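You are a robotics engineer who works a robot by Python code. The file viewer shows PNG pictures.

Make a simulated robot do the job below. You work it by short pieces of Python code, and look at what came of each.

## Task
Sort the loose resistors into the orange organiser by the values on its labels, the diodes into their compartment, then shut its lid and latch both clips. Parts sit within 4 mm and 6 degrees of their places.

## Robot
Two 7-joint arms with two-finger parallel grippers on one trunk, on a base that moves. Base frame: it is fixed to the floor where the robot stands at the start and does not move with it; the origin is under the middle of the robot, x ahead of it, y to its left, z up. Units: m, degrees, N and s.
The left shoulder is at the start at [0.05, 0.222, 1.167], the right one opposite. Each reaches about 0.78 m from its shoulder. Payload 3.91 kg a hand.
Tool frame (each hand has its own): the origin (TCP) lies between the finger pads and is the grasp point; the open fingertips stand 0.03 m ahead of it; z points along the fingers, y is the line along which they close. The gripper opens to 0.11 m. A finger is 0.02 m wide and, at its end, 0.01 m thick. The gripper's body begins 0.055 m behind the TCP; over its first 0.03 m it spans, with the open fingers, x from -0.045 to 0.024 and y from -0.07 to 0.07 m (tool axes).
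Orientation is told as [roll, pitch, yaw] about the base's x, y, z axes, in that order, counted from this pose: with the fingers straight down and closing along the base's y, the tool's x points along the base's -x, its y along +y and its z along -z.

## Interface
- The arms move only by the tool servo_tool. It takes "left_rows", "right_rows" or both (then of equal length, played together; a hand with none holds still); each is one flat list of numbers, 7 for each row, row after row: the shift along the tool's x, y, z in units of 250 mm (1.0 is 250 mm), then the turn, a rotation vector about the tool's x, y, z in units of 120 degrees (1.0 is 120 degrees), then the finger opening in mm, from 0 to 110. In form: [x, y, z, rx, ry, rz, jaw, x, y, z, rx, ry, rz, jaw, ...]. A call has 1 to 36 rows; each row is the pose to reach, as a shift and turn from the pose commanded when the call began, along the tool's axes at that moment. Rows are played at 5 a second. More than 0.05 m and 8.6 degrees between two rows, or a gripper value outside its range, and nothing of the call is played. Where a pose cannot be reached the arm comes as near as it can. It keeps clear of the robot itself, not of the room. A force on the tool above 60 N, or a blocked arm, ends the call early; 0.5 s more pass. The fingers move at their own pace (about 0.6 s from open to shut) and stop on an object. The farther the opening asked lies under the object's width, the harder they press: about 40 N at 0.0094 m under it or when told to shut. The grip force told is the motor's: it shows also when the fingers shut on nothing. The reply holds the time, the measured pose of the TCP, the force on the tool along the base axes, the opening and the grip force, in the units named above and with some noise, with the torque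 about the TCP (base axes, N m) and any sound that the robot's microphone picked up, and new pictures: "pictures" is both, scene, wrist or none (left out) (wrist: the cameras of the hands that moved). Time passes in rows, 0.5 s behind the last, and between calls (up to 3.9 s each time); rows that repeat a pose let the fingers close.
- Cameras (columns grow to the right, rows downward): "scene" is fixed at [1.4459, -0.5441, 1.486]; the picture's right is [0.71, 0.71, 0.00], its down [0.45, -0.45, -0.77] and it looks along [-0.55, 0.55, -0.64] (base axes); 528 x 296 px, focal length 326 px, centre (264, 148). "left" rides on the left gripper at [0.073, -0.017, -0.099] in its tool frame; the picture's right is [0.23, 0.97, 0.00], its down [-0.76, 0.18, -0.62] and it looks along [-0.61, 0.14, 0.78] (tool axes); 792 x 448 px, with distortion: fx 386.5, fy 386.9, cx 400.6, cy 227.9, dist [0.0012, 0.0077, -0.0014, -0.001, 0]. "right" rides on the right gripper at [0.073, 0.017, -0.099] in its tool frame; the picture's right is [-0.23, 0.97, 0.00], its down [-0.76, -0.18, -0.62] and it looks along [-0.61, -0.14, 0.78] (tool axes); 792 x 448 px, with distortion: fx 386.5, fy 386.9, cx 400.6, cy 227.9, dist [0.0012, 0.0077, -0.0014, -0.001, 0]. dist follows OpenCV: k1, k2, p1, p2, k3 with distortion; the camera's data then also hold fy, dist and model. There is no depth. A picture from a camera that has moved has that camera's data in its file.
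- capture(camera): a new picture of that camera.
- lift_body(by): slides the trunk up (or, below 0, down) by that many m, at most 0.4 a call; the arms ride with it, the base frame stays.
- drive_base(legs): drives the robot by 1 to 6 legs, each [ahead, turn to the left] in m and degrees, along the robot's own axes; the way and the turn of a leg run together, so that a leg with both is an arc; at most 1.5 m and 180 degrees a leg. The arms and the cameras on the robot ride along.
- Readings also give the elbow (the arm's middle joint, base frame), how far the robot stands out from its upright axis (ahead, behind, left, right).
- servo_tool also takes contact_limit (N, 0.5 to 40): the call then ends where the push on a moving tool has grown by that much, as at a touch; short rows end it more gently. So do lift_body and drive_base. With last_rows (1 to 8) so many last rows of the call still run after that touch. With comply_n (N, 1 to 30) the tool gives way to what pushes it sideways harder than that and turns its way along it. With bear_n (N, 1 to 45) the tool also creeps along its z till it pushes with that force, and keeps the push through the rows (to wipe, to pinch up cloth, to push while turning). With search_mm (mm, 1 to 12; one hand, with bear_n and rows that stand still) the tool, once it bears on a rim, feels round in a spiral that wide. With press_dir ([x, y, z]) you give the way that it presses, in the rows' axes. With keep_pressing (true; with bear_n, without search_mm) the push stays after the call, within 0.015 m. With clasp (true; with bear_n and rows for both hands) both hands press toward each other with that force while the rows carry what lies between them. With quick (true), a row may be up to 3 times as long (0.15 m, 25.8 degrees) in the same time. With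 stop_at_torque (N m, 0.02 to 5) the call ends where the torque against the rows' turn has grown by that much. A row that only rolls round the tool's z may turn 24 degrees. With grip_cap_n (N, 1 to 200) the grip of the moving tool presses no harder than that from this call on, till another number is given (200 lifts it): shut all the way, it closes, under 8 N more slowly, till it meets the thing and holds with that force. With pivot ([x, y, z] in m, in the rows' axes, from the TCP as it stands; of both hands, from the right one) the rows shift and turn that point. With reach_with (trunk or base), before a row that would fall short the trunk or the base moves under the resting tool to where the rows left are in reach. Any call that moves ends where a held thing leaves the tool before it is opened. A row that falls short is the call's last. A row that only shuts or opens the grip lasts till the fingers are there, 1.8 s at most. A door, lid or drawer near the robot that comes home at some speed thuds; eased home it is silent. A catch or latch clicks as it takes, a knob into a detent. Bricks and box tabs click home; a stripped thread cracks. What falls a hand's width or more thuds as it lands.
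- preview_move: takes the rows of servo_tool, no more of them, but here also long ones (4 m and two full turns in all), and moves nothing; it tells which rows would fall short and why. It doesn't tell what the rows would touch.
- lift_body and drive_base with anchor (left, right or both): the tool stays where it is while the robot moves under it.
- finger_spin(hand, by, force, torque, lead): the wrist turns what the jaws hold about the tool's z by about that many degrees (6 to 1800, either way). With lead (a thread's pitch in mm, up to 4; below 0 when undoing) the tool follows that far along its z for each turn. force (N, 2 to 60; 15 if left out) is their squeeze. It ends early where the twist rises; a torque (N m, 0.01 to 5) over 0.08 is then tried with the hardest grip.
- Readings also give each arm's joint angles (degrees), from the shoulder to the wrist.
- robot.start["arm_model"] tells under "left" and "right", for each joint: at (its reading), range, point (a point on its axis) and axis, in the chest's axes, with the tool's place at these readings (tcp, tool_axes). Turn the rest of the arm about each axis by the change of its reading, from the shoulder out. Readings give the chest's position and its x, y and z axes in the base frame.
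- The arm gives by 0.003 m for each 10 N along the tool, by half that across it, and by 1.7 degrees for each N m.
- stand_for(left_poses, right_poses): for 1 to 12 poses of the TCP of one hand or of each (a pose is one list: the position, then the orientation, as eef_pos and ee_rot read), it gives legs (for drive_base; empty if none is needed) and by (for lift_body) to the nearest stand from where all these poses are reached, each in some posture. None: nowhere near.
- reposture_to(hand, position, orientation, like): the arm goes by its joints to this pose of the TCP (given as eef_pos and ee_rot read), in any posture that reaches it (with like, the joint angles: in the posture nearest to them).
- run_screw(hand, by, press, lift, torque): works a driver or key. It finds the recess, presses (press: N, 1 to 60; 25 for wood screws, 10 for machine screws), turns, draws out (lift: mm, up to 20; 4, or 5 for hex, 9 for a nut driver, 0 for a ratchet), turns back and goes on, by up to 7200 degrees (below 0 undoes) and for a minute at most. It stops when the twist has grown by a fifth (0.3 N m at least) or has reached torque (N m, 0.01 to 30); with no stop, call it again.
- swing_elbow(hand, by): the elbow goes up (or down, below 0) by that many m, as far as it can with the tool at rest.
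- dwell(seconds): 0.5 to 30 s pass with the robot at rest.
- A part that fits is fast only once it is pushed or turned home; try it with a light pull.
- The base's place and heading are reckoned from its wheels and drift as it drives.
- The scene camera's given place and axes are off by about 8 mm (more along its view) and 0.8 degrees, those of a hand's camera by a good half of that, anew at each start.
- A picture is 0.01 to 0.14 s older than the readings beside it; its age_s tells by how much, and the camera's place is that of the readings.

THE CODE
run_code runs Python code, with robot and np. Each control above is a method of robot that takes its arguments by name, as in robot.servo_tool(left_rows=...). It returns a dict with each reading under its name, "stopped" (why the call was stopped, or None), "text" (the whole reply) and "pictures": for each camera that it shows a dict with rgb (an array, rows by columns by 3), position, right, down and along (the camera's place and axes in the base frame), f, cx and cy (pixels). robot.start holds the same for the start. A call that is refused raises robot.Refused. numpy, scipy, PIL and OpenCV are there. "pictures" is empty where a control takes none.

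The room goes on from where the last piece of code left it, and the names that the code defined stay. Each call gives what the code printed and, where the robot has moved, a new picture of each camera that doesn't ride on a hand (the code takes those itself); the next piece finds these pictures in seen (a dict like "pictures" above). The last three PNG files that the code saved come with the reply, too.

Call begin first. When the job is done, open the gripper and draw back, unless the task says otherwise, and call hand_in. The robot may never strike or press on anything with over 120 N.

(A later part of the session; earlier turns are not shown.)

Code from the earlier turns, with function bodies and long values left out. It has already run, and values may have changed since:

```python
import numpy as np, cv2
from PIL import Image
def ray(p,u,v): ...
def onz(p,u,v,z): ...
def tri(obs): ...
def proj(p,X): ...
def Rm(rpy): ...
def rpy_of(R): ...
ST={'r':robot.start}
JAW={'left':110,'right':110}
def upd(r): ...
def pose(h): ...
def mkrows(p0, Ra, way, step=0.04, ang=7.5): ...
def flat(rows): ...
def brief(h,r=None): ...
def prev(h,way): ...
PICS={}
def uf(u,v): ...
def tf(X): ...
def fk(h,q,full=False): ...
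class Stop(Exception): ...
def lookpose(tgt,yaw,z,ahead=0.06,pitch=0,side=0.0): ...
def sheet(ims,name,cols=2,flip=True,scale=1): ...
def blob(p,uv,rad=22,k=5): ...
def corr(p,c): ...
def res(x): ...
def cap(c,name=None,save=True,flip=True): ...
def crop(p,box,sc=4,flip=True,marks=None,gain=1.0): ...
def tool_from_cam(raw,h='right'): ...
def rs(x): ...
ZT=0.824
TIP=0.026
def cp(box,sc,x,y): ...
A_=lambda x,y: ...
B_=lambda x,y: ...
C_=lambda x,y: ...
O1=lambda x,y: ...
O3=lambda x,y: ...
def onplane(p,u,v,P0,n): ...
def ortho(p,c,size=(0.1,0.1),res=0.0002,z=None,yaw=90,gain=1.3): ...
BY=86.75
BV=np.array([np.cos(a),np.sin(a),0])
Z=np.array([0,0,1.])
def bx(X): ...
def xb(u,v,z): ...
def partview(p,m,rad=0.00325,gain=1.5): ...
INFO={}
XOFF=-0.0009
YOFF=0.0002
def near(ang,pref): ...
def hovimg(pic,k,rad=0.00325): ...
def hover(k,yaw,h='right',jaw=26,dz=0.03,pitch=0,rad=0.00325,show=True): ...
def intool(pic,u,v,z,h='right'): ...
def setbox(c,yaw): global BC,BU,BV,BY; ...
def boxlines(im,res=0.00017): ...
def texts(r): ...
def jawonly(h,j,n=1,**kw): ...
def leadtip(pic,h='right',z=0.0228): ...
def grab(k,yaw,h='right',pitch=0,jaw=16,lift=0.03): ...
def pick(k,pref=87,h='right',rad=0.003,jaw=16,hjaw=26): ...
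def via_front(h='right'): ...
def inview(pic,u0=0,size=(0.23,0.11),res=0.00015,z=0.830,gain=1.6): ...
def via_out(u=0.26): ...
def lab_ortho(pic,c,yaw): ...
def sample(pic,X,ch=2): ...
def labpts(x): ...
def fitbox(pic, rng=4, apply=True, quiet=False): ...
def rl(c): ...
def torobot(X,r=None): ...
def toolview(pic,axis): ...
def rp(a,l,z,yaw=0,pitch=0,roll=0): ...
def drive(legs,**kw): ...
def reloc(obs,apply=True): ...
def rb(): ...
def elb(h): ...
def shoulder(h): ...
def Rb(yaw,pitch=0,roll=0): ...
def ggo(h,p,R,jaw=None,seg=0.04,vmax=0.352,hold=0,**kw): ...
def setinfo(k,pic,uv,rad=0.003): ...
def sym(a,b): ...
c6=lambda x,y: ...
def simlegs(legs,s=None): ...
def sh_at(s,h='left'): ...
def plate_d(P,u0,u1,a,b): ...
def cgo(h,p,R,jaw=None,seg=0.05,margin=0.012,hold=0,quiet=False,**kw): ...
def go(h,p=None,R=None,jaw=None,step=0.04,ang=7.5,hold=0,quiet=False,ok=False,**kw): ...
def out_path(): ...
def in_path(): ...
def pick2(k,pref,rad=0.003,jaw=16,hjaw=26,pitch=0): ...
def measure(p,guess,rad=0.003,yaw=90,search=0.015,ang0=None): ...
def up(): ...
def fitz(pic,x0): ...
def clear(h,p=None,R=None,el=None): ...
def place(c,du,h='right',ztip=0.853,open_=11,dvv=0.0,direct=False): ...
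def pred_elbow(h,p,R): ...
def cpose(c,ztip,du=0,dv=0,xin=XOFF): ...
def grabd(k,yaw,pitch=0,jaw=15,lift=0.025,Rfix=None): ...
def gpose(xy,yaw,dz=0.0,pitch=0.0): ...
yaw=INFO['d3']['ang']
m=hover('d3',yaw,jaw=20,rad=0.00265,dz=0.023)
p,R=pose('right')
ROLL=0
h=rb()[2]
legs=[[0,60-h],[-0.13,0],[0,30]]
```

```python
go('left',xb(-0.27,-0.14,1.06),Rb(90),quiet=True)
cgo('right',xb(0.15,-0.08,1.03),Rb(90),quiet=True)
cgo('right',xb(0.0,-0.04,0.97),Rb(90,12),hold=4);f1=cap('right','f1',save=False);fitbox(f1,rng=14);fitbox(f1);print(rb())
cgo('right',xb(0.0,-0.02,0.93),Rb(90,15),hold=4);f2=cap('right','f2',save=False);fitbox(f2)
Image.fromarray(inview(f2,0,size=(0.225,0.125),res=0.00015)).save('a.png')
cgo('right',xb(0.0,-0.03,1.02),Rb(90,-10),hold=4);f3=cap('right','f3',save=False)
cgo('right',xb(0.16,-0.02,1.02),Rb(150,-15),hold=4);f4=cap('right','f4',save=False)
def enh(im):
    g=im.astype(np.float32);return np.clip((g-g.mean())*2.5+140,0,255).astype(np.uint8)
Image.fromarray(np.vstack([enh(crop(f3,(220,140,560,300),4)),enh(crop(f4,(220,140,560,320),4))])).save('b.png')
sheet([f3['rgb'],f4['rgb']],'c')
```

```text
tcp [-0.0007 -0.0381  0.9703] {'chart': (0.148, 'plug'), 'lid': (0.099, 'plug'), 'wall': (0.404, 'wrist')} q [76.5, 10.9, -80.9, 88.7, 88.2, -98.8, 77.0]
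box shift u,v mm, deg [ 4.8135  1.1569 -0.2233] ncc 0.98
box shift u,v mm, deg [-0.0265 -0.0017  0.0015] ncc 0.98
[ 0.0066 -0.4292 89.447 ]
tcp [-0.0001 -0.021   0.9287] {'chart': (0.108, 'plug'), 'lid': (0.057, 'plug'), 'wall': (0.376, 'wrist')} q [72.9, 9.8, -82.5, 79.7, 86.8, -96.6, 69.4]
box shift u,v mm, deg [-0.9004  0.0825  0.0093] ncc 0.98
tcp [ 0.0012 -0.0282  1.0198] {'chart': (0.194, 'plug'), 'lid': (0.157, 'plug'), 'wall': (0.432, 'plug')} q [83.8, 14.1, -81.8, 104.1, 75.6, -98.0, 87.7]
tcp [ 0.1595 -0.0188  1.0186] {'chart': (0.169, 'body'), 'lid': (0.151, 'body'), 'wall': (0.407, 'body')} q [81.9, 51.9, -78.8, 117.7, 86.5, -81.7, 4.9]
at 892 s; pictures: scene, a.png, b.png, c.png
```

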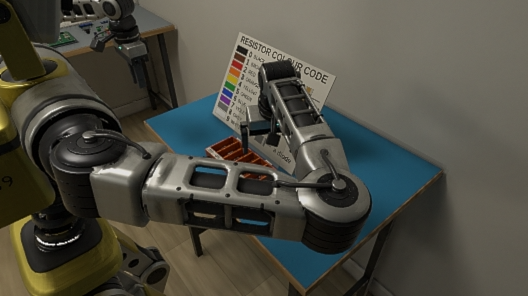

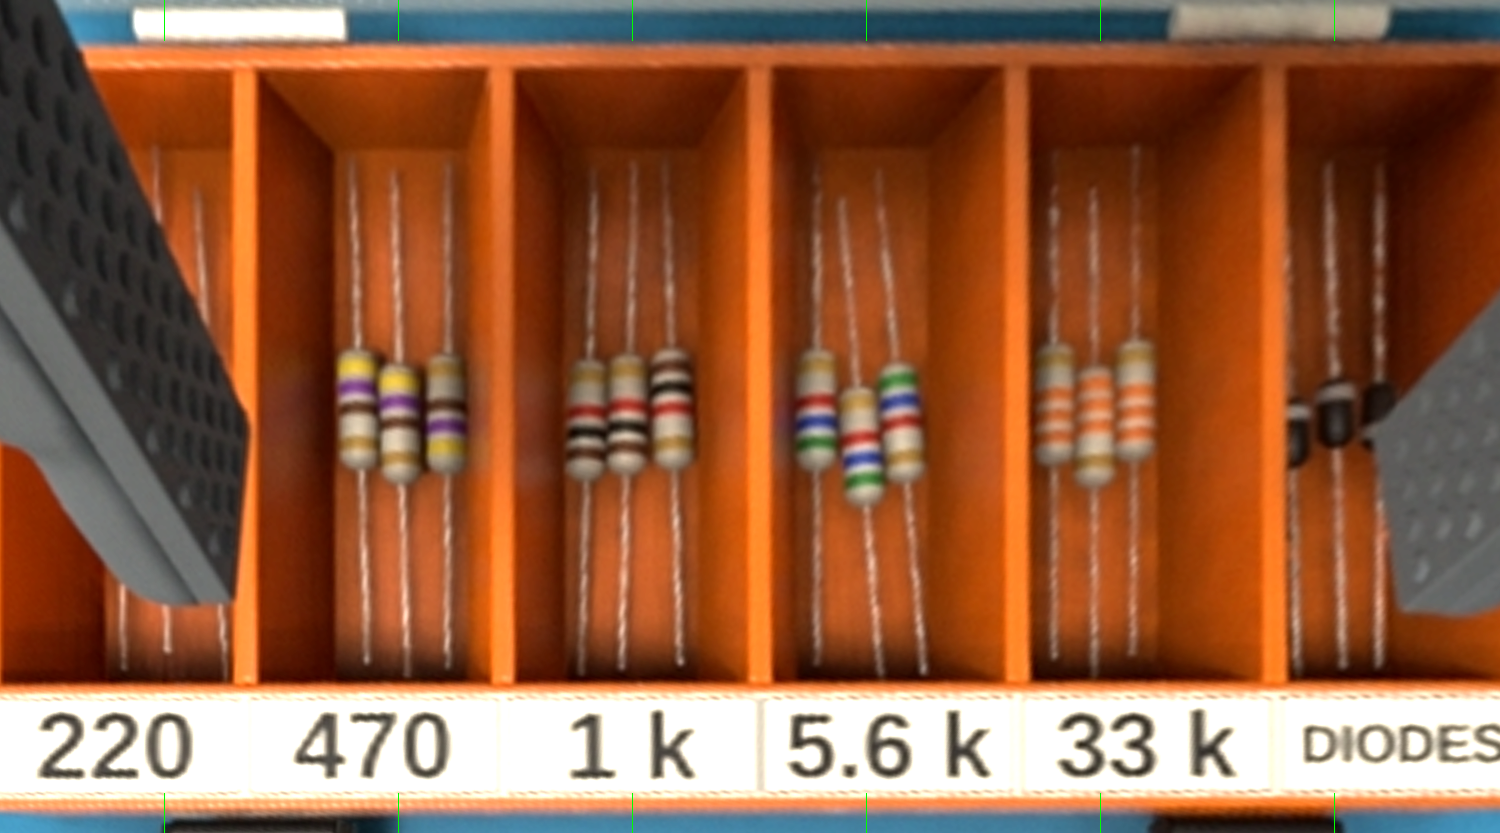

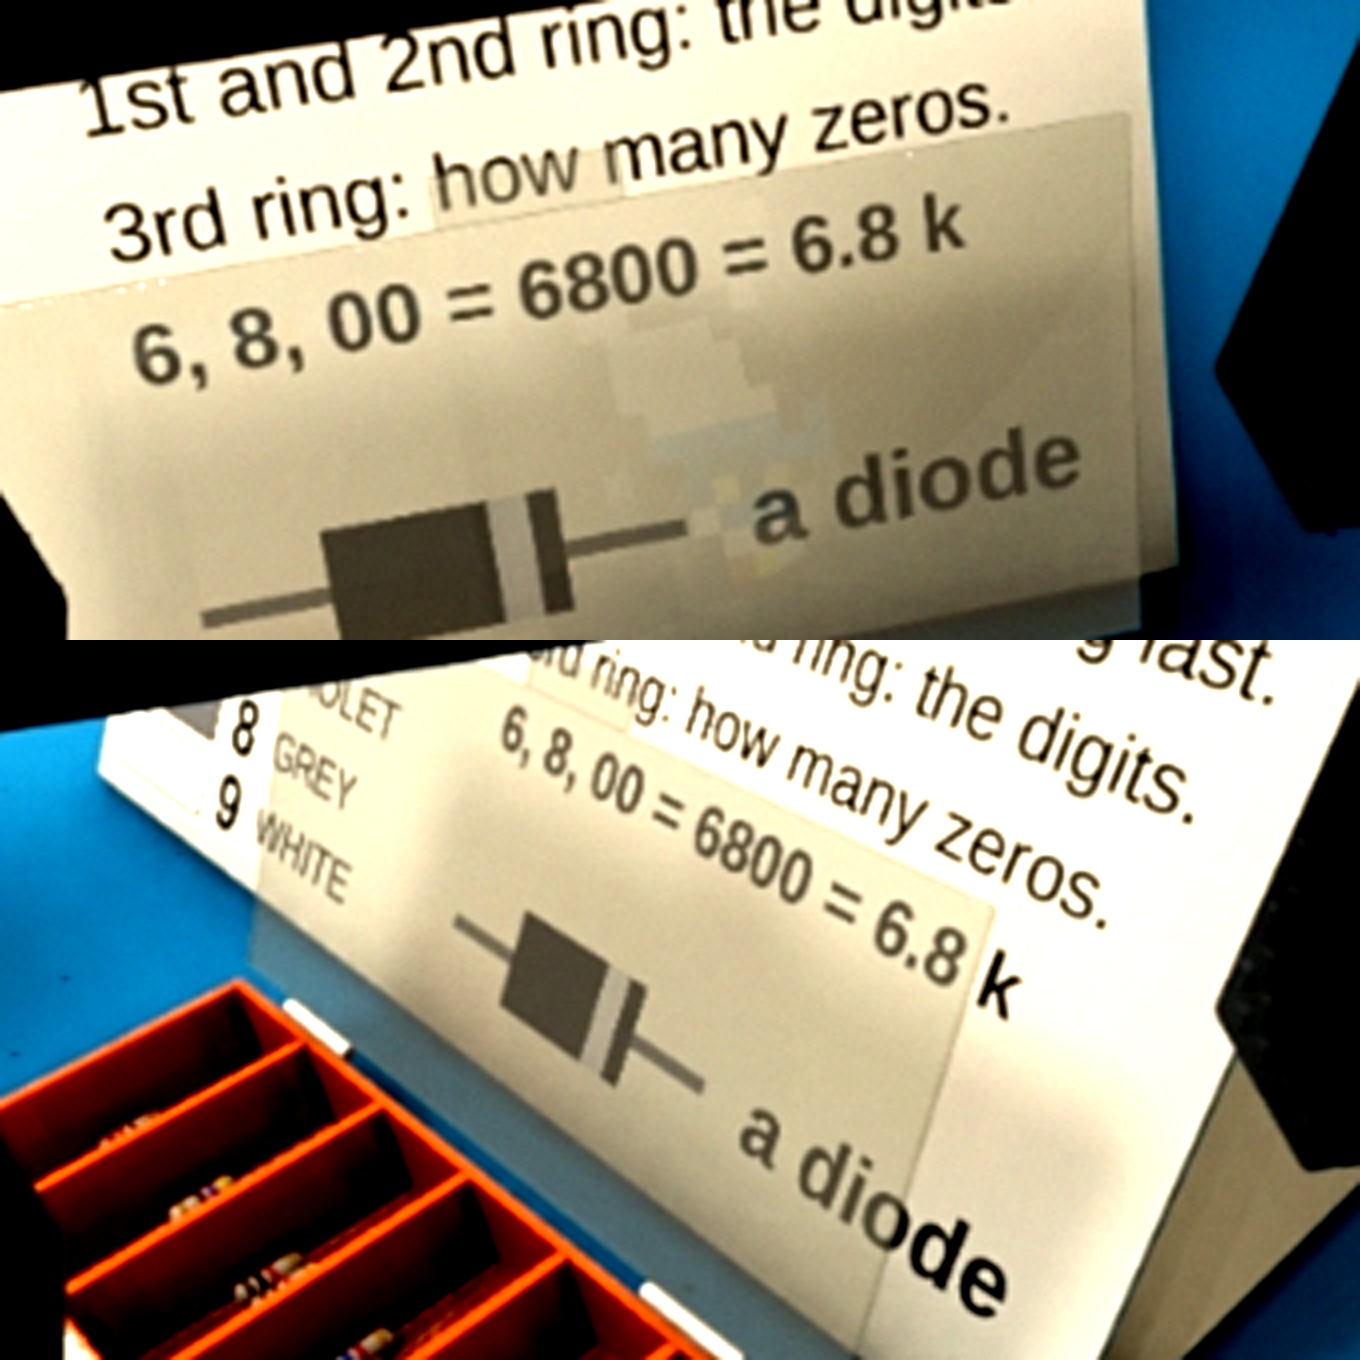

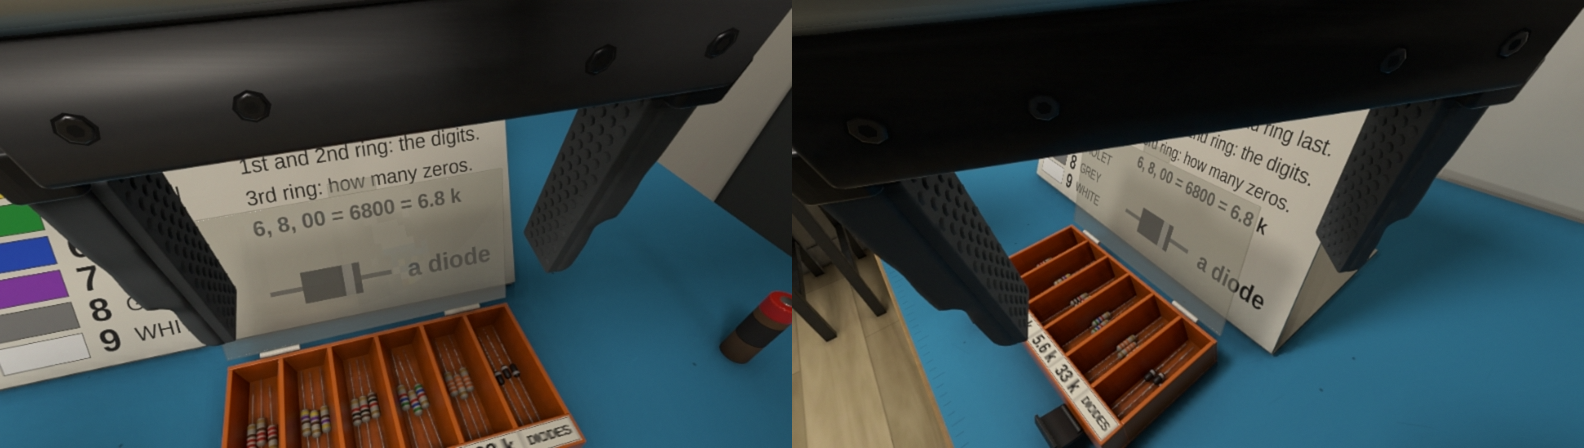

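```python
F3=lambda x,y:(f3,*cp((220,140),4,x,y));F4=lambda x,y:(f4,*cp((220,140),4,x,y-640))
for n,o in dict(TR=[F3(1130,112),F4(995,908)],tabL=[F3(432,228),F4(526,685)],tabR=[F3(625,193),F4(628,730)],botR=[(f3,*uf(505,296)),(f4,*uf(1222-792,334))]).items():
    X,e=tri(o);print(n,bx(X),e)
HV,HZ=0.0545,0.8505
TR=bx(tri([F3(1130,112),F4(995,908)])[0]);a0=np.arctan2(TR[2]-HZ,-(TR[1]-HV));print(np.degrees(a0),np.hypot(TR[2]-HZ,TR[1]-HV))
nrm=np.sin(a0)*BV+np.cos(a0)*Z
for uv in[(620,148),(428,178),(625,193)]:
    X=bx(onplane(*F3(*uv),xb(*TR),nrm));print(X,np.hypot(X[2]-HZ,X[1]-HV))
print(ST['r']['right_joint angles'],bx(shoulder('right')),bx(shoulder('left')))
```

```text
TR [0.1072 0.0928 0.9489] [0.0007823042226098005, 0.0007823042226095947]
tabL [-0.0165  0.0932  0.949 ] [0.0005348978905524796, 0.0005348978905525088]
tabR [0.0161 0.0934 0.9495] [0.0006802577781877015, 0.0006802577781876387]
botR [0.1074 0.0548 0.8514] [0.0014096451253662664, 0.0014096451253663347]
111.27156717543622 0.1055819101473676
[0.0163 0.0957 0.9562] 0.11346805721958807
[-0.0157  0.0958  0.9565] 0.11379702216947839
[0.0161 0.0928 0.949 ] 0.10570662330640063
[81.9, 51.9, -78.8, 117.7, 86.5, -81.7, 4.9] [ 0.2313 -0.3787  1.1949] [-0.2131 -0.376   1.1949]
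at 892 s; pictures: none, as the robot has not moved
```

```python
RT=0.1137
def tiltR(phi): return Rm([-phi,0,180+BY-90])
def lidpose(th,g=0.014,L=None,yref=None,dr=0.0):
    phi=float(np.clip(90-th,0,58));R=tiltR(phi)
    if L is None: L=np.interp(th,[0,8,25,111],[0.005,0.006,0.011,0.012])
    if yref is None: yref=np.interp(th,[70,88,104,111],[g/2-0.0012,-g/2+0.0012,-g/2+0.0012,-0.0023])
    t=np.radians(th);E=xb(0,HV-(RT+dr)*np.cos(t),HZ+(RT+dr)*np.sin(t))
    return E-R@np.array([XOFF,YOFF+yref,TIP-L]),R
p,R=lidpose(111)
way=[(p+Z*0.035,R,14)]+[(*lidpose(t),14) for t in (111,90,70,50,30,15,0)]
print(prev('right',way)['text'])
cgo('right',xb(0.06,0.05,1.02),Rb(180),jaw=14,quiet=True)
cgo('right',p+Z*0.025,R,jaw=14,hold=3,margin=0.01)
pic=cap('right','ld0',save=False)
mk=[xb(u,HV-RT*np.cos(np.radians(111.3)),HZ+RT*np.sin(np.radians(111.3))) for u in(-0.016,0.016)]+[xb(*TR)]
Image.fromarray(enh(crop(pic,(260,180,560,448),4,marks=mk))).save('a.png')
```

```text
every row is in reach
tcp [0.0017 0.0947 0.9954] {'chart': (0.049, 'body'), 'lid': (0.089, 'body'), 'wall': (0.29, 'body')} q [86.2, 3.7, -85.1, 60.9, 84.4, -92.3, -33.3]
at 898 s; pictures: scene, a.png
```

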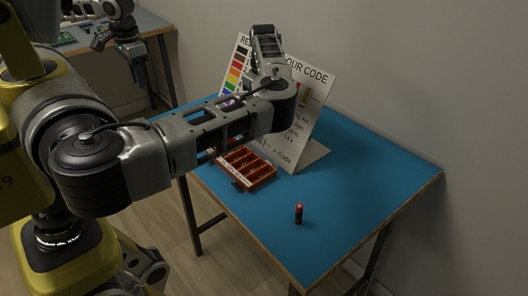

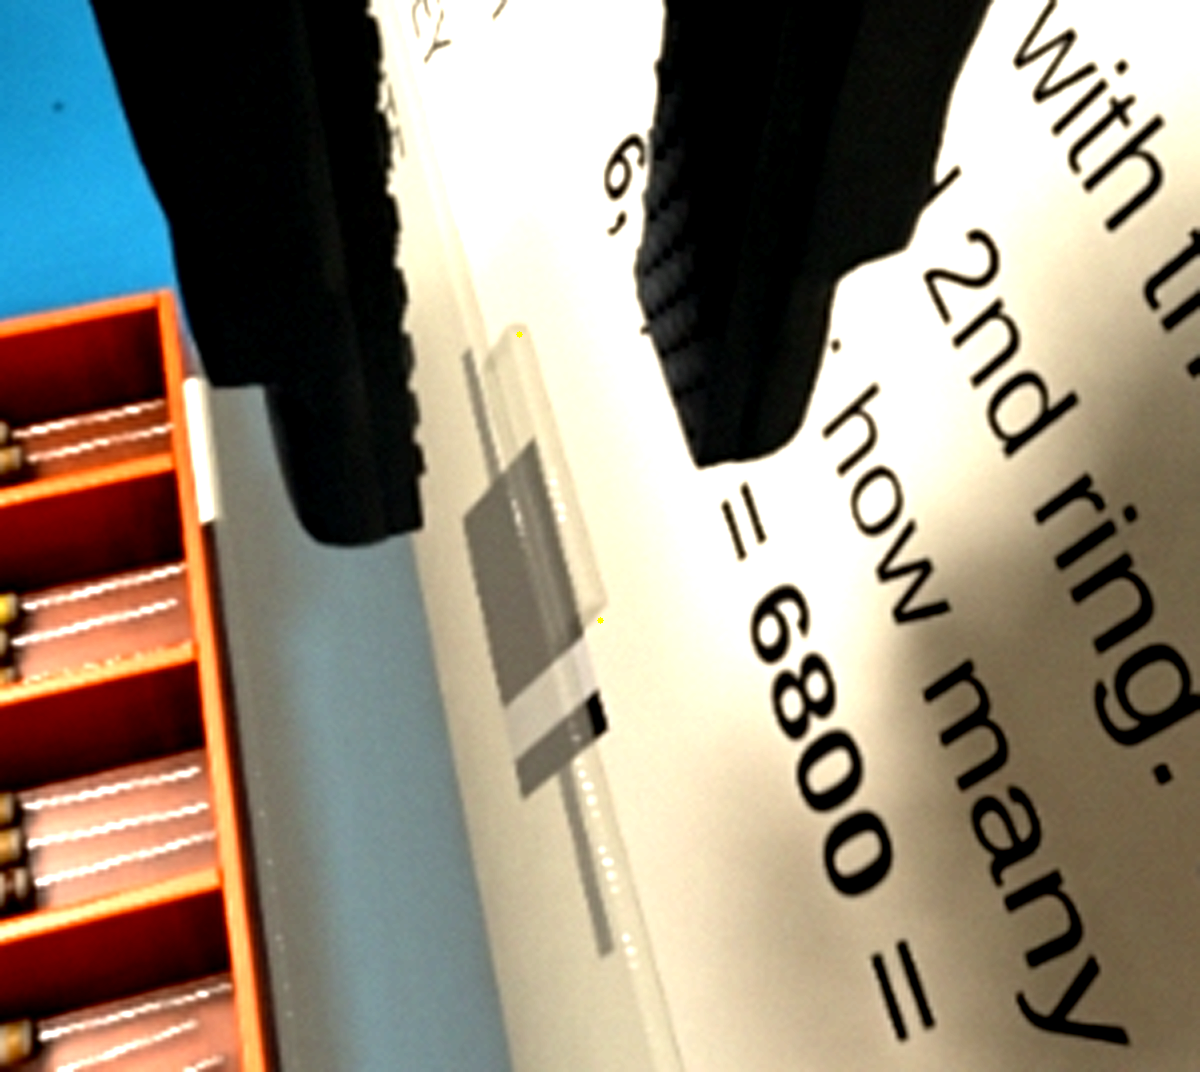

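```python
def path(h,way,**kw):
    p0,Ra=pose(h);rows=mkrows(p0,Ra,way,0.02,6);rows+=[rows[-1]]*2;JAW[h]=way[-1][2]
    r=upd(robot.servo_tool(**{h+'_rows':flat(rows)},**kw));t=texts(r)
    if t: print('TEXT',t)
    print('tcp',bx(pose(h)[0]),'err mm',(pose(h)[0]-way[-1][0])*1000,'F',r[h+'_force'],'q',r[h+'_joint angles'])
    return r
def lidmarks(th): 
    t=np.radians(th);return [xb(u,HV-r_*np.cos(t),HZ+r_*np.sin(t)) for u,r_ in((-0.016,RT),(0.016,RT),(0.05,0.1056),(-0.05,0.1056),(-0.1068,0.1056))]
p,R=lidpose(111);r=go('right',p,R,jaw=14,step=0.004,hold=2,contact_limit=3)
r=path('right',[(*lidpose(t),14) for t in np.arange(108,64,-3.)],contact_limit=4)
pic=cap('right','ld1',save=False)
Image.fromarray(crop(pic,(150,130,650,448),3,marks=lidmarks(66),gain=1.6)).save('a.png')
```

```text
right pos [0.8535, -0.0008, 0.9716] rot [0.0, 0.0, 176.8] F [-0.4, -0.2, -0.3] gap 0.014 gF 0.0 q [83.7, 3.7, -86.0, 60.9, 82.7, -90.2, -33.2] stop None
tcp [0.     0.0089 0.9709] err mm [-0.8004  1.1401  0.8218] F [0.6, -0.5, -0.2] q [84.8, 14.8, -95.0, 104.7, 59.2, -85.5, 2.0]
at 904 s; pictures: scene, a.png
```

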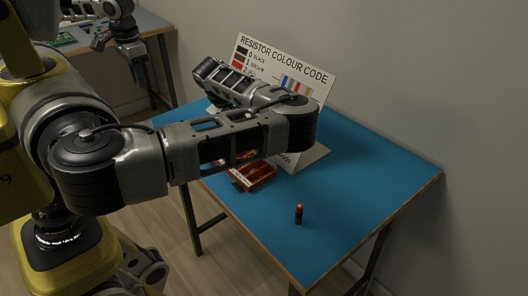

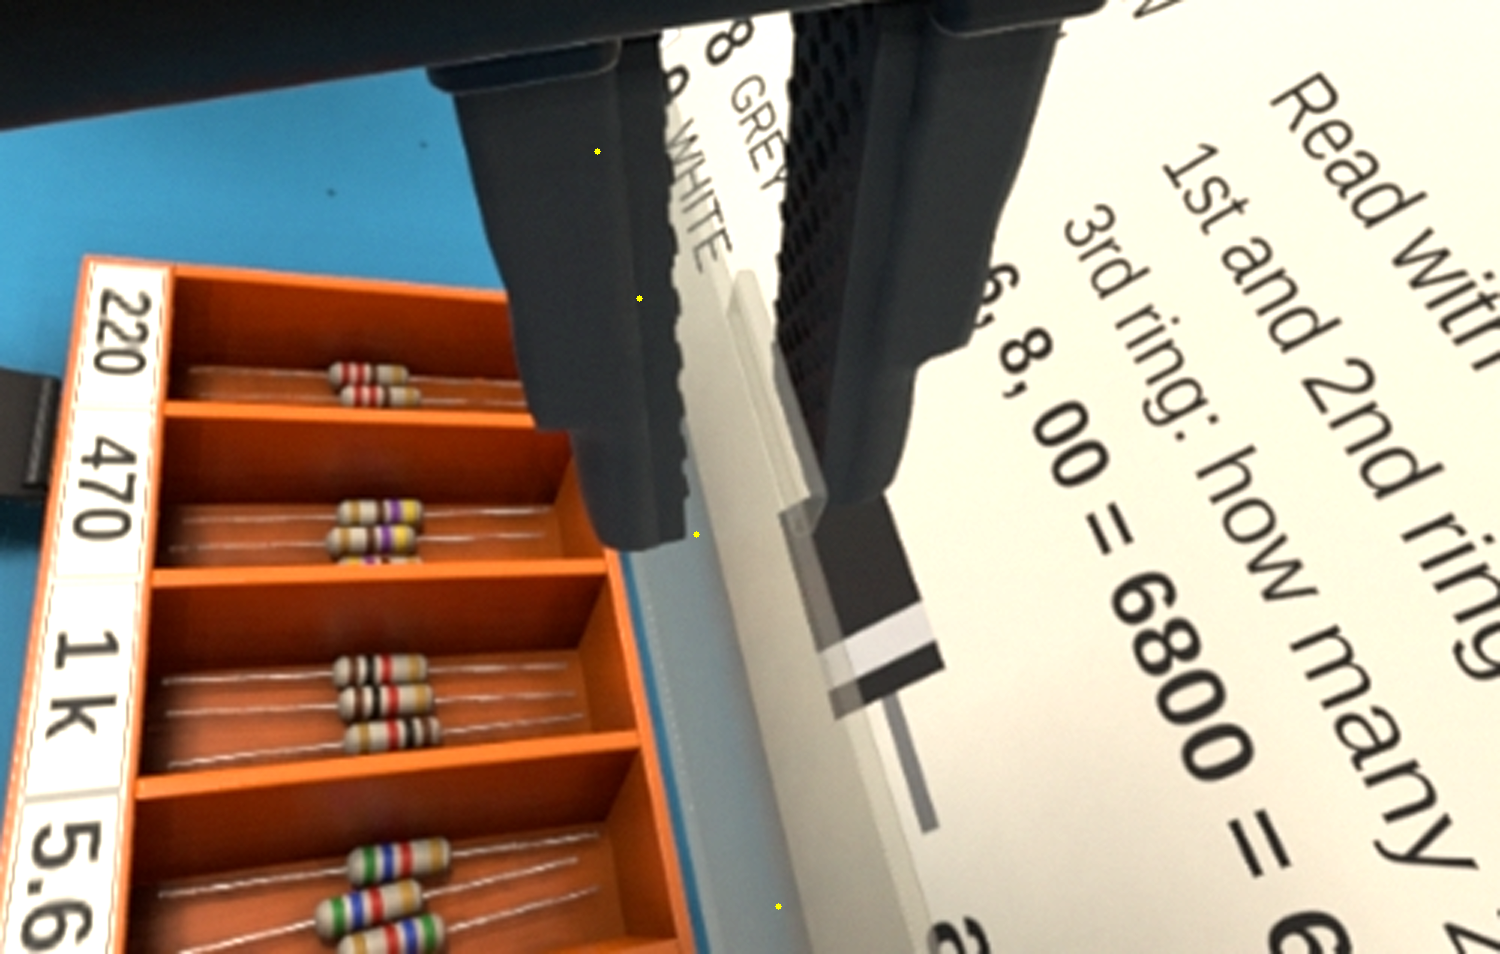

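```python
r=path('right',[(*lidpose(t),14) for t in np.arange(63,23,-3.)],contact_limit=4)
pic=cap('right','ld2',save=False)
Image.fromarray(crop(pic,(150,130,650,448),3,marks=lidmarks(24),gain=1.6)).save('a.png');print(elb('right'))
```

```text
tcp [ 0.0009 -0.0589  0.9099] err mm [-0.0337  0.2286 -0.0389] F [-0.4, -0.4, 1.0] q [75.9, 4.8, -120.0, 118.4, 13.6, -104.3, 34.0]
[ 0.2388 -0.0947  1.1129]
at 909 s; pictures: scene, a.png
```

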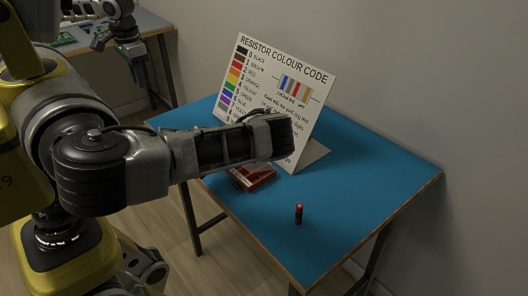

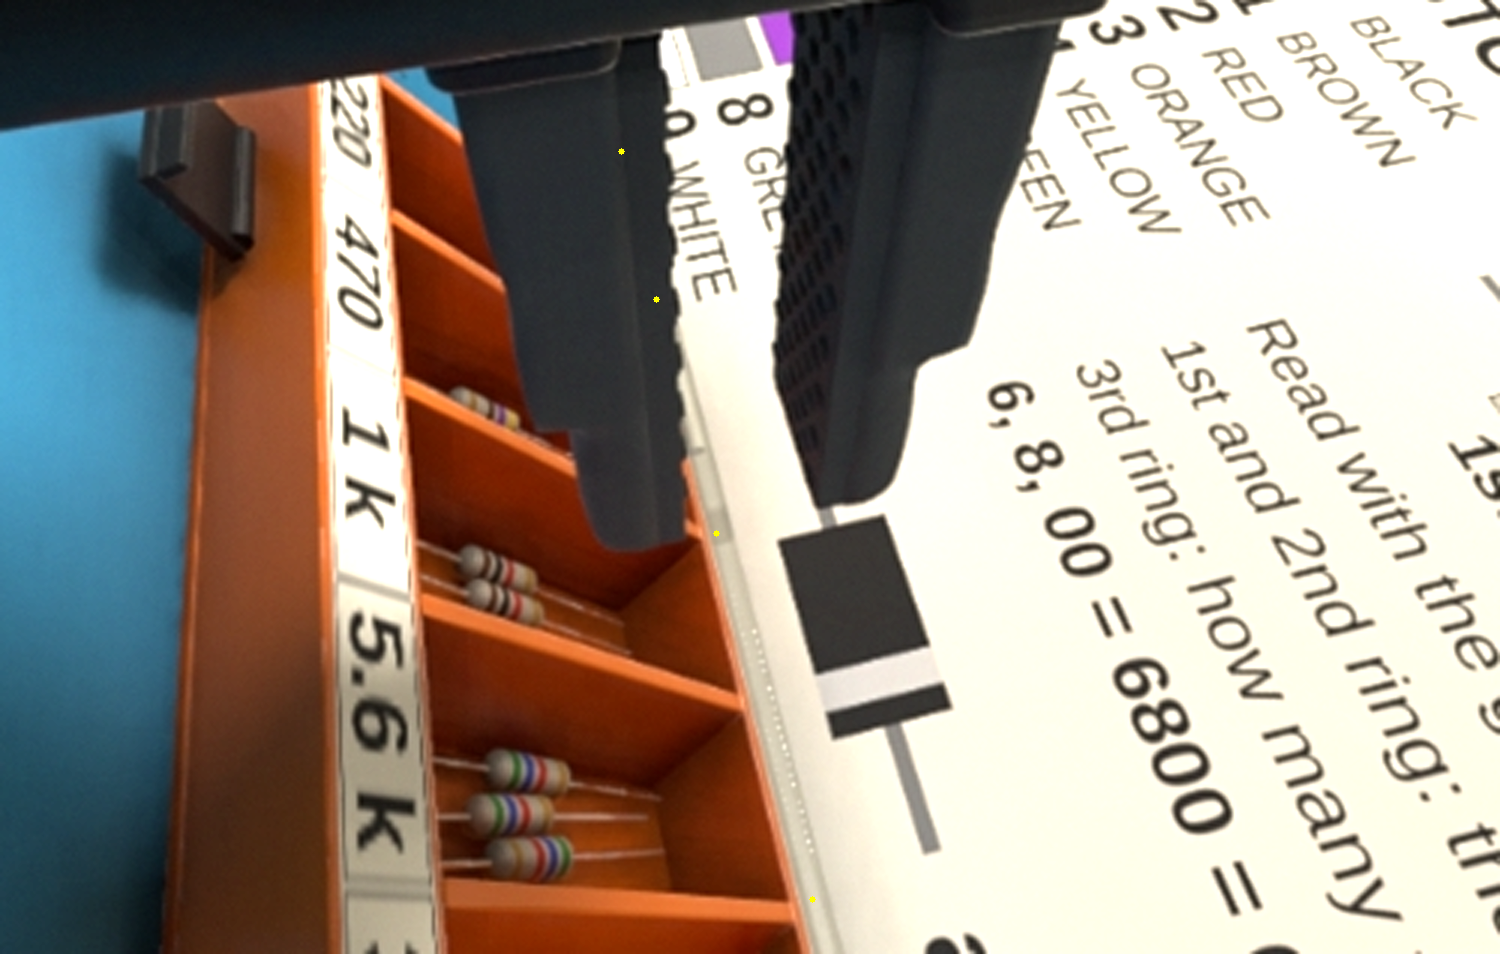

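```python
r=path('right',[(*lidpose(t),14) for t in (21,18,15,12,9,7,5,3,1.5,0,-1)],contact_limit=3)
pic=cap('right','ld3',save=False)
a=crop(pic,(150,130,650,448),3,marks=lidmarks(0),gain=1.6)
Image.fromarray(a).save('a.png')
if not r['stopped']:
    p,R=pose('right');go('right',p-BV*0.02,R,step=0.004,hold=2,contact_limit=3)
    pic=cap('right','ld4',save=False);Image.fromarray(crop(pic,(150,130,650,448),3,marks=lidmarks(0),gain=1.6)).save('b.png');fitbox(pic,apply=False)
```

```text
TEXT ["stopped in row 10 (right hand): the force on the tool changed by as much as was asked; the commanded pose now lies on the row's line, as far along as the tool got"]
tcp [ 0.0009 -0.0732  0.872 ] err mm [0.0682 0.658  7.2677] F [-0.2, 0.1, -0.6] q [71.0, 2.4, -124.9, 114.0, 9.2, -104.5, 37.6]
at 911 s; pictures: scene, a.png
```

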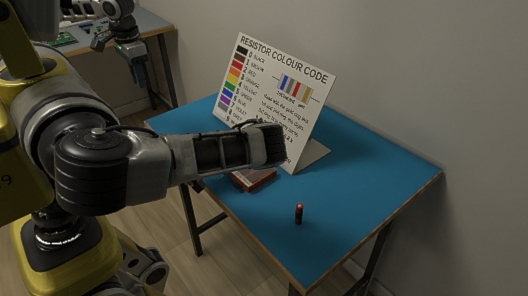

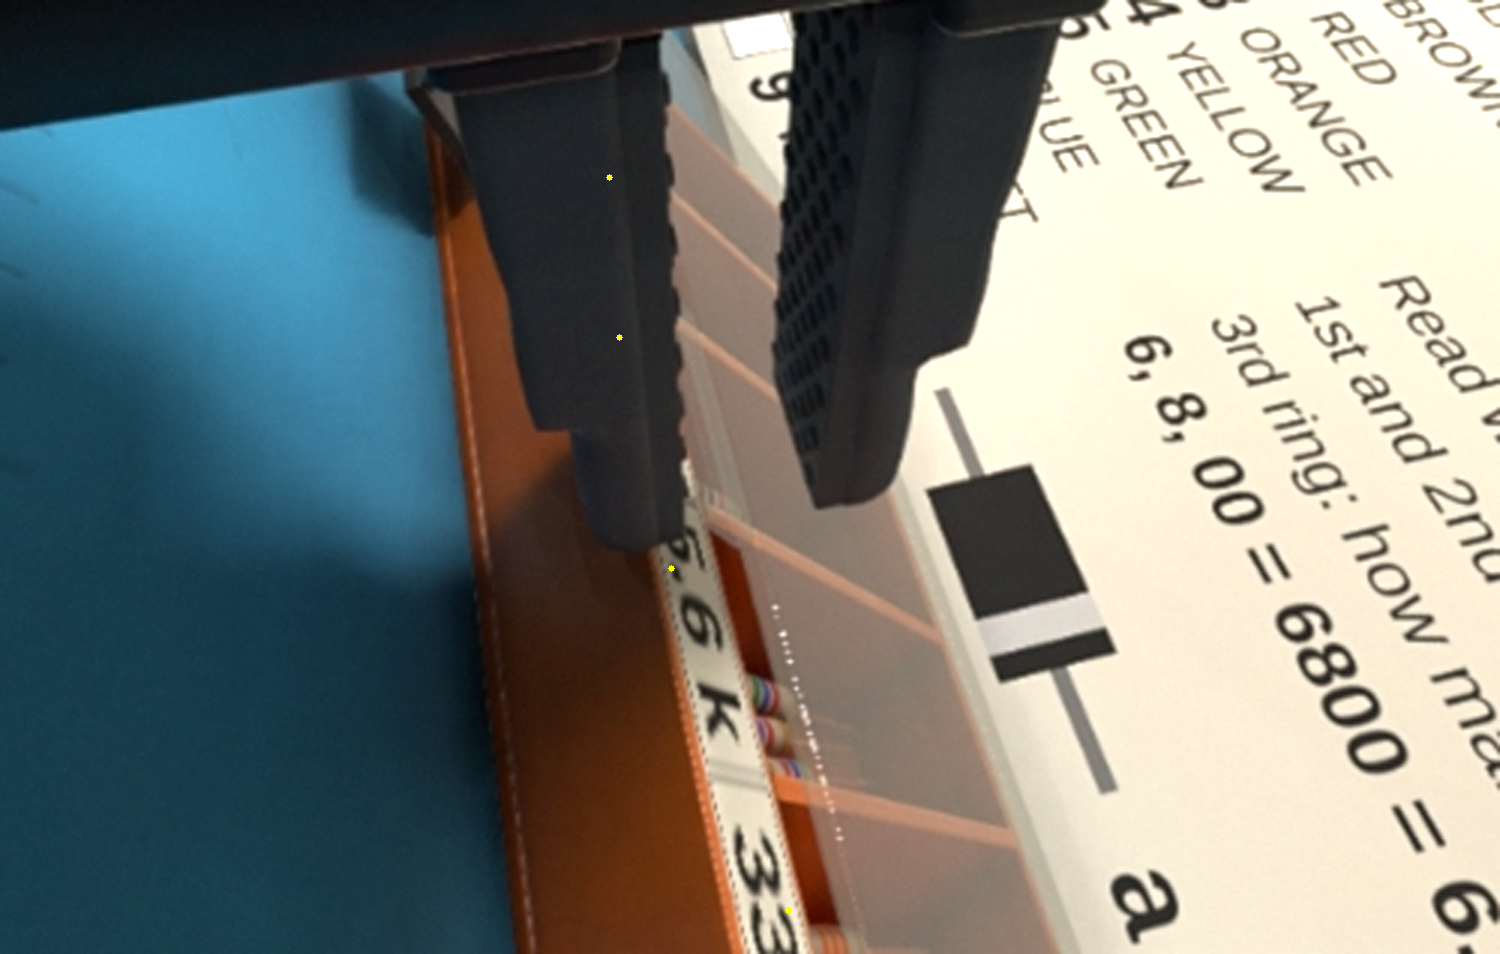

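```python
p,R=pose('right')
r=path('right',[(p-BV*0.002+Z*0.0,R,14),(p-BV*0.003-Z*0.002,R,14),(p-BV*0.0035-Z*0.004,R,14),(p-BV*0.005-Z*0.006,R,14),(p-BV*0.008-Z*0.007,R,14),(p-BV*0.014-Z*0.007,R,14),(p-BV*0.022-Z*0.005,R,14)],contact_limit=4)
pic=cap('right','ld4',save=False);Image.fromarray(crop(pic,(150,130,650,448),3,marks=lidmarks(0),gain=1.6)).save('b.png')
p,R=pose('right');go('right',p+Z*0.07,R,step=0.02)
cgo('right',xb(0.0,-0.06,0.96),Rb(180),quiet=True,jaw=110)
cgo('right',xb(0.0,-0.06,0.95),Rb(90,5),hold=4);pic=cap('right','ld5');fitbox(pic,rng=8,apply=False)
```

```text
tcp [ 0.001  -0.0951  0.8667] err mm [ 0.1042  0.067  -0.3   ] F [-0.5, -0.2, 0.3] q [68.4, 1.1, -126.0, 115.3, 7.8, -108.3, 38.7]
right pos [0.844, -0.1868, 0.937] rot [-58.1, -0.1, 176.8] F [0.3, 0.0, 0.4] gap 0.014 gF 0.1 q [74.6, 2.8, -117.5, 125.3, 14.5, -114.2, 34.3] stop None
tcp [-0.0006 -0.0601  0.9515] {'chart': (0.168, 'plug'), 'lid': (0.116, 'plug'), 'wall': (0.444, 'plug')} q [68.8, 12.8, -77.5, 98.7, 75.5, -100.8, 82.6]
box shift u,v mm, deg [-0.213  -0.2513 -0.0311] ncc 0.82
at 923 s; pictures: scene, b.png, ld5.png
```

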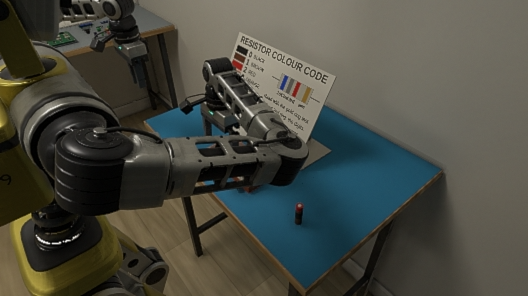

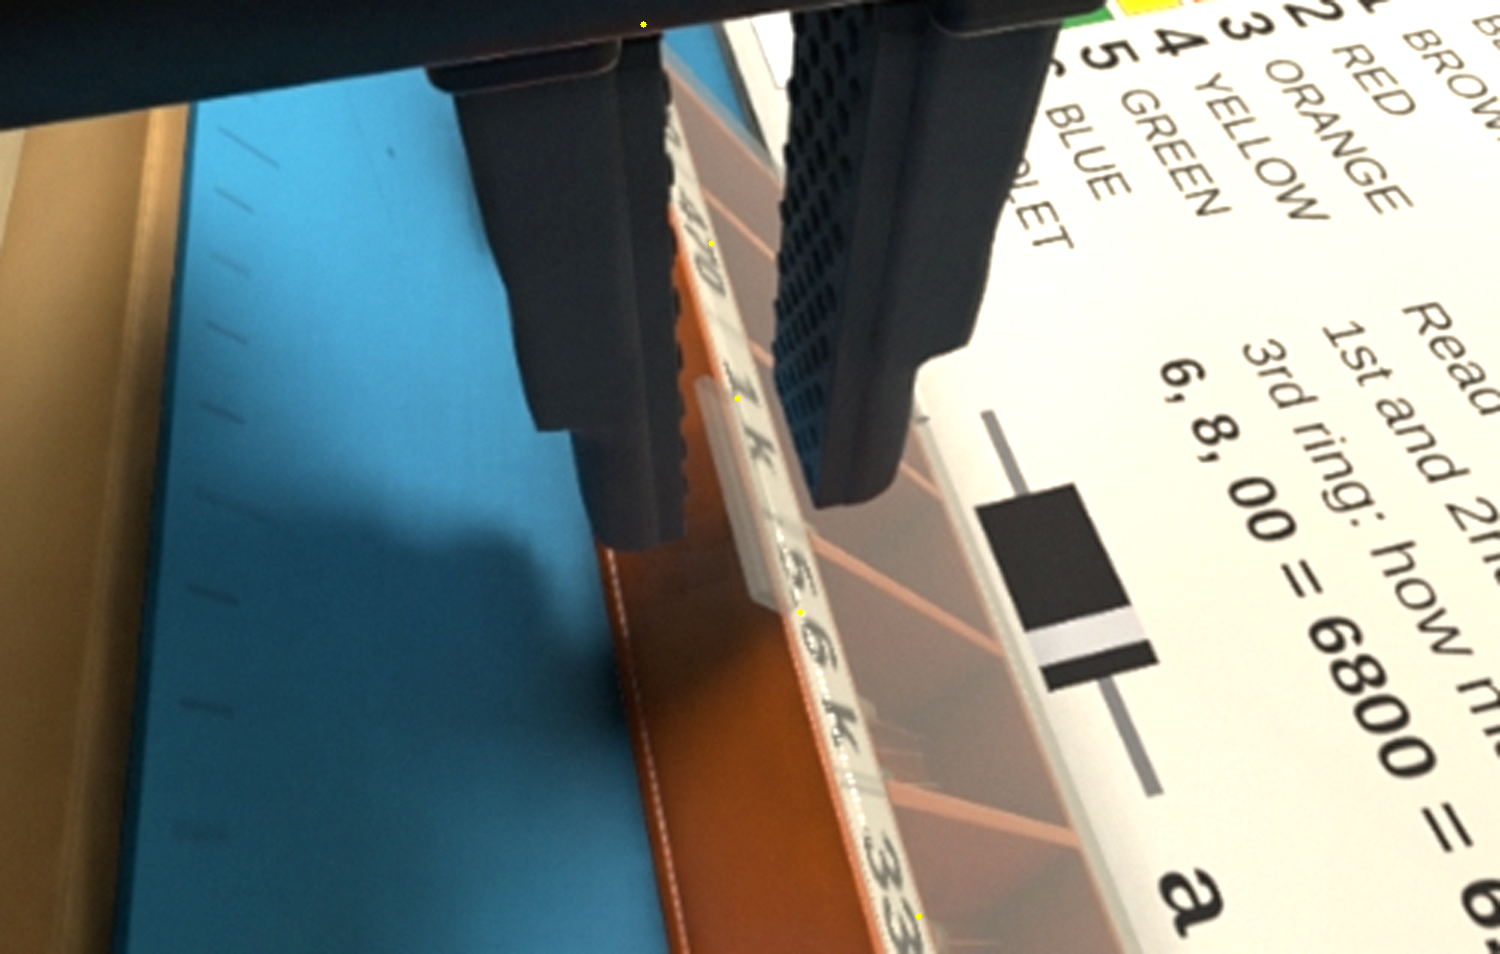

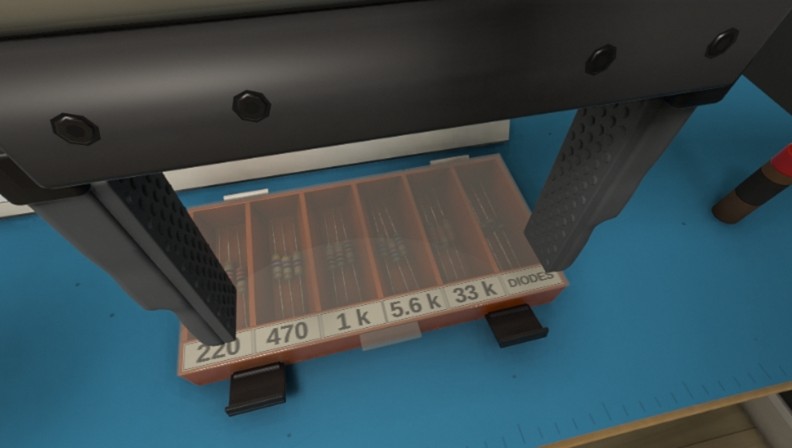

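```python
ld5=PICS['ld5']
cgo('right',xb(0.10,-0.075,0.95),Rb(180),quiet=True,jaw=70)
cgo('right',xb(0.125,-0.075,0.895),Rb(180,-20),hold=4,seg=0.03);cl1=cap('right','cl1')
def sideview(pic,u,c=(-0.062,0.843),size=(0.06,0.05),res=0.00006,gain=2.2):
    gx,gz=np.meshgrid(np.arange(-size[0]/2,size[0]/2,res),np.arange(size[1]/2,-size[1]/2,-res))
    X=xb(u,c[0],c[1])+gx[...,None]*BV+gz[...,None]*Z;uv=proj(pic,X.reshape(-1,3)).reshape(*gx.shape,2).astype(np.float32)
    im=cv2.remap(pic['rgb'],uv[...,0],uv[...,1],cv2.INTER_CUBIC).astype(np.float32)
    im=np.clip(255*(im*gain/255/1.3)**0.7,0,255).astype(np.uint8)
    for v in np.arange(-0.09,-0.03,0.01):
        x=int((v-c[0]+size[0]/2)/res);cv2.line(im,(x,0),(x,im.shape[0]),(0,255,0),1);cv2.putText(im,'%.2f'%v,(x+3,20),0,0.6,(0,255,0),1)
    for z in np.arange(0.82,0.87,0.01):
        y=int((c[1]+size[1]/2-z)/res);cv2.line(im,(0,y),(im.shape[1],y),(0,255,0),1);cv2.putText(im,'%.2f'%z,(3,y-4),0,0.6,(0,255,0),1)
    return im
Image.fromarray(sideview(cl1,0.0845)).save('a.png')
im=ortho(ld5,xb(0,-0.06,0),size=(0.24,0.05),res=0.00016,z=0.84,yaw=BY,gain=1.8)[0].copy()
for u in(-0.09,-0.08,-0.07,-0.06,-0.05,0.05,0.06,0.07,0.08,0.09): x=int(im.shape[1]/2+u/0.00016);cv2.line(im,(x,0),(x,400),(0,255,0),1)
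Image.fromarray(im).save('b.png')
```

```text
tcp [ 0.1261 -0.0742  0.8958] {'chart': (0.147, 'body'), 'lid': (0.107, 'body'), 'wall': (0.459, 'body')} q [60.2, 50.8, -81.0, 119.1, 75.2, -68.0, -24.7]
at 930 s; pictures: scene, cl1.png, a.png, b.png
```

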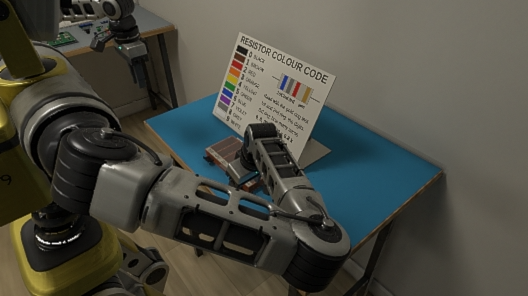

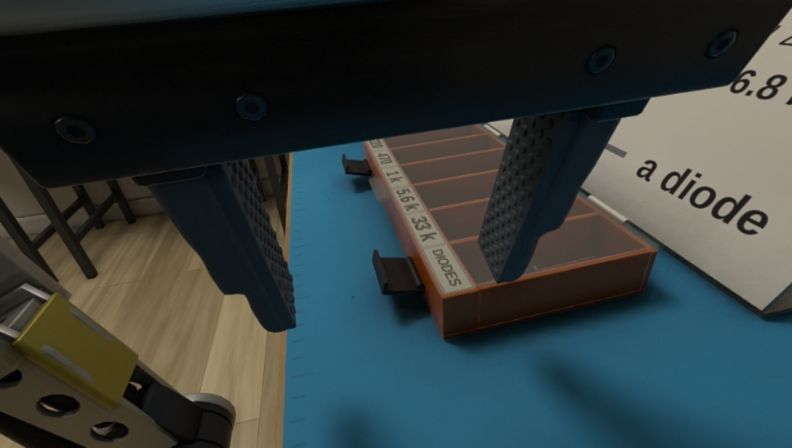

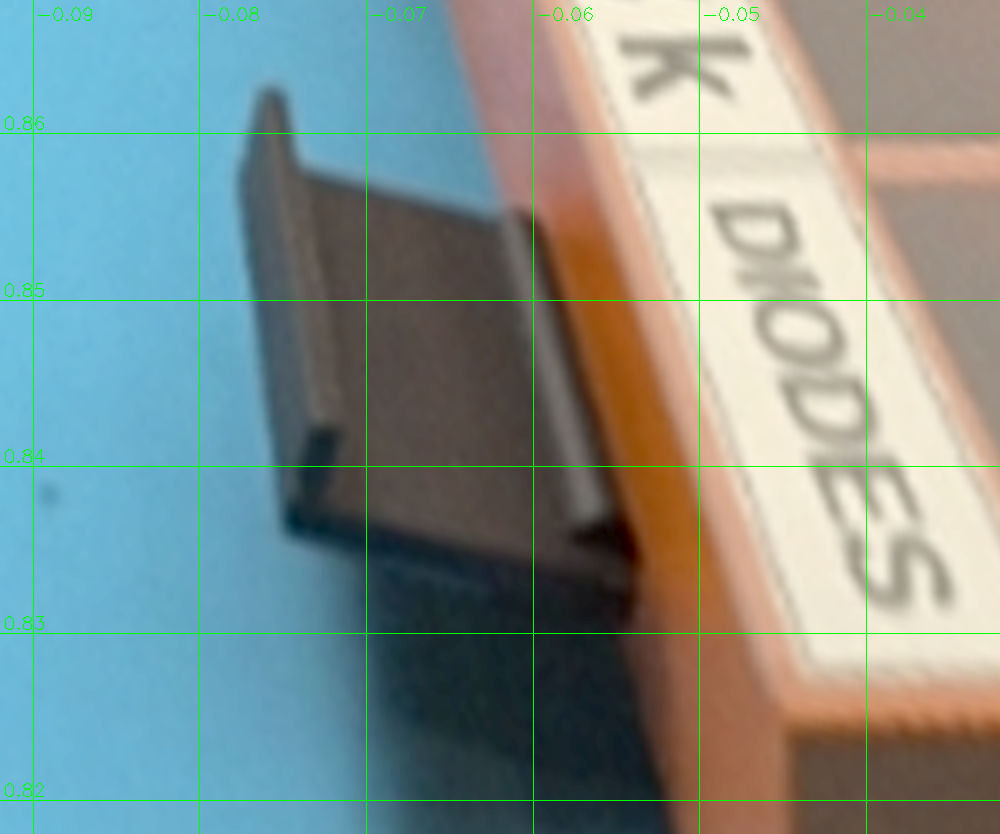

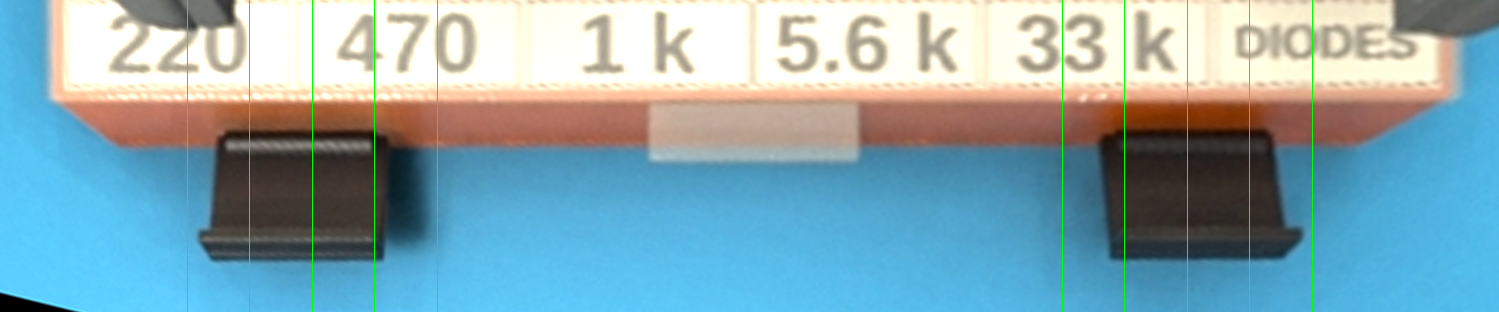

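```python
CG=0.04;PHI=55
def tpose(u,v,z,phi=None):
    R=tiltR(PHI if phi is None else phi);return xb(u,v,z)-R@np.array([XOFF,YOFF+CG/2,TIP]),R
PV,PZ=-0.0545,0.833
def clipT(al,r_=0.016,off=0.001):
    a=np.radians(al);return PV-r_*np.cos(a)-off*np.sin(a),PZ+r_*np.sin(a)-off*np.cos(a)
UC=0.0712
cgo('right',xb(0.125,-0.085,0.95),Rb(180),quiet=True,jaw=40)
for u in(UC,-UC):
    way=[(*tpose(u,-0.09,0.90),40),(*tpose(u,-0.085,0.8325),40),(*tpose(u,-0.0715,0.8325),40),(*tpose(u,*clipT(90)),40)]
    print(u,prev('right',way)['text'])
p,R=tpose(UC,-0.09,0.90);go('right',p,R,jaw=40,step=0.025);print(elb('right'))
go('left',xb(-0.2,-0.06,1.0),Rb(30),jaw=30,quiet=True)
go('left',xb(-0.03,0.008,0.95),Rb(0),quiet=True);print(clear('left'),elb('left'))
go('left',xb(0.0,0.008,0.885),Rb(0),step=0.015,hold=2);print(clear('left'),elb('left'))
pic=cap('left','hold0')
```

```text
0.0712 every row is in reach
-0.0712 every row is in reach
right pos [0.9139, -0.1955, 0.9313] rot [-55.2, -0.2, 176.7] F [-0.1, 0.2, -0.5] gap 0.0406 gF 0.1 q [65.7, 22.2, -113.6, 136.7, 1.1, -111.9, 22.2] stop None
[ 0.3261 -0.127   1.0757]
{'chart': (0.104, 'body'), 'lid': (0.056, 'body'), 'wall': (0.378, 'body')} [-0.2972 -0.0928  1.1737]
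left pos [0.846, -0.0831, 0.885] rot [0.1, -0.1, -3.2] F [0.4, -0.1, 0.0] gap 0.0302 gF 0.0 q [79.3, 14.2, -98.0, 86.1, 80.1, -78.7, -16.1] stop None
{'chart': (0.072, 'body'), 'lid': (0.023, 'body'), 'wall': (0.377, 'body')} [-0.2679 -0.09    1.1378]
at 939 s; pictures: scene, hold0.png
```

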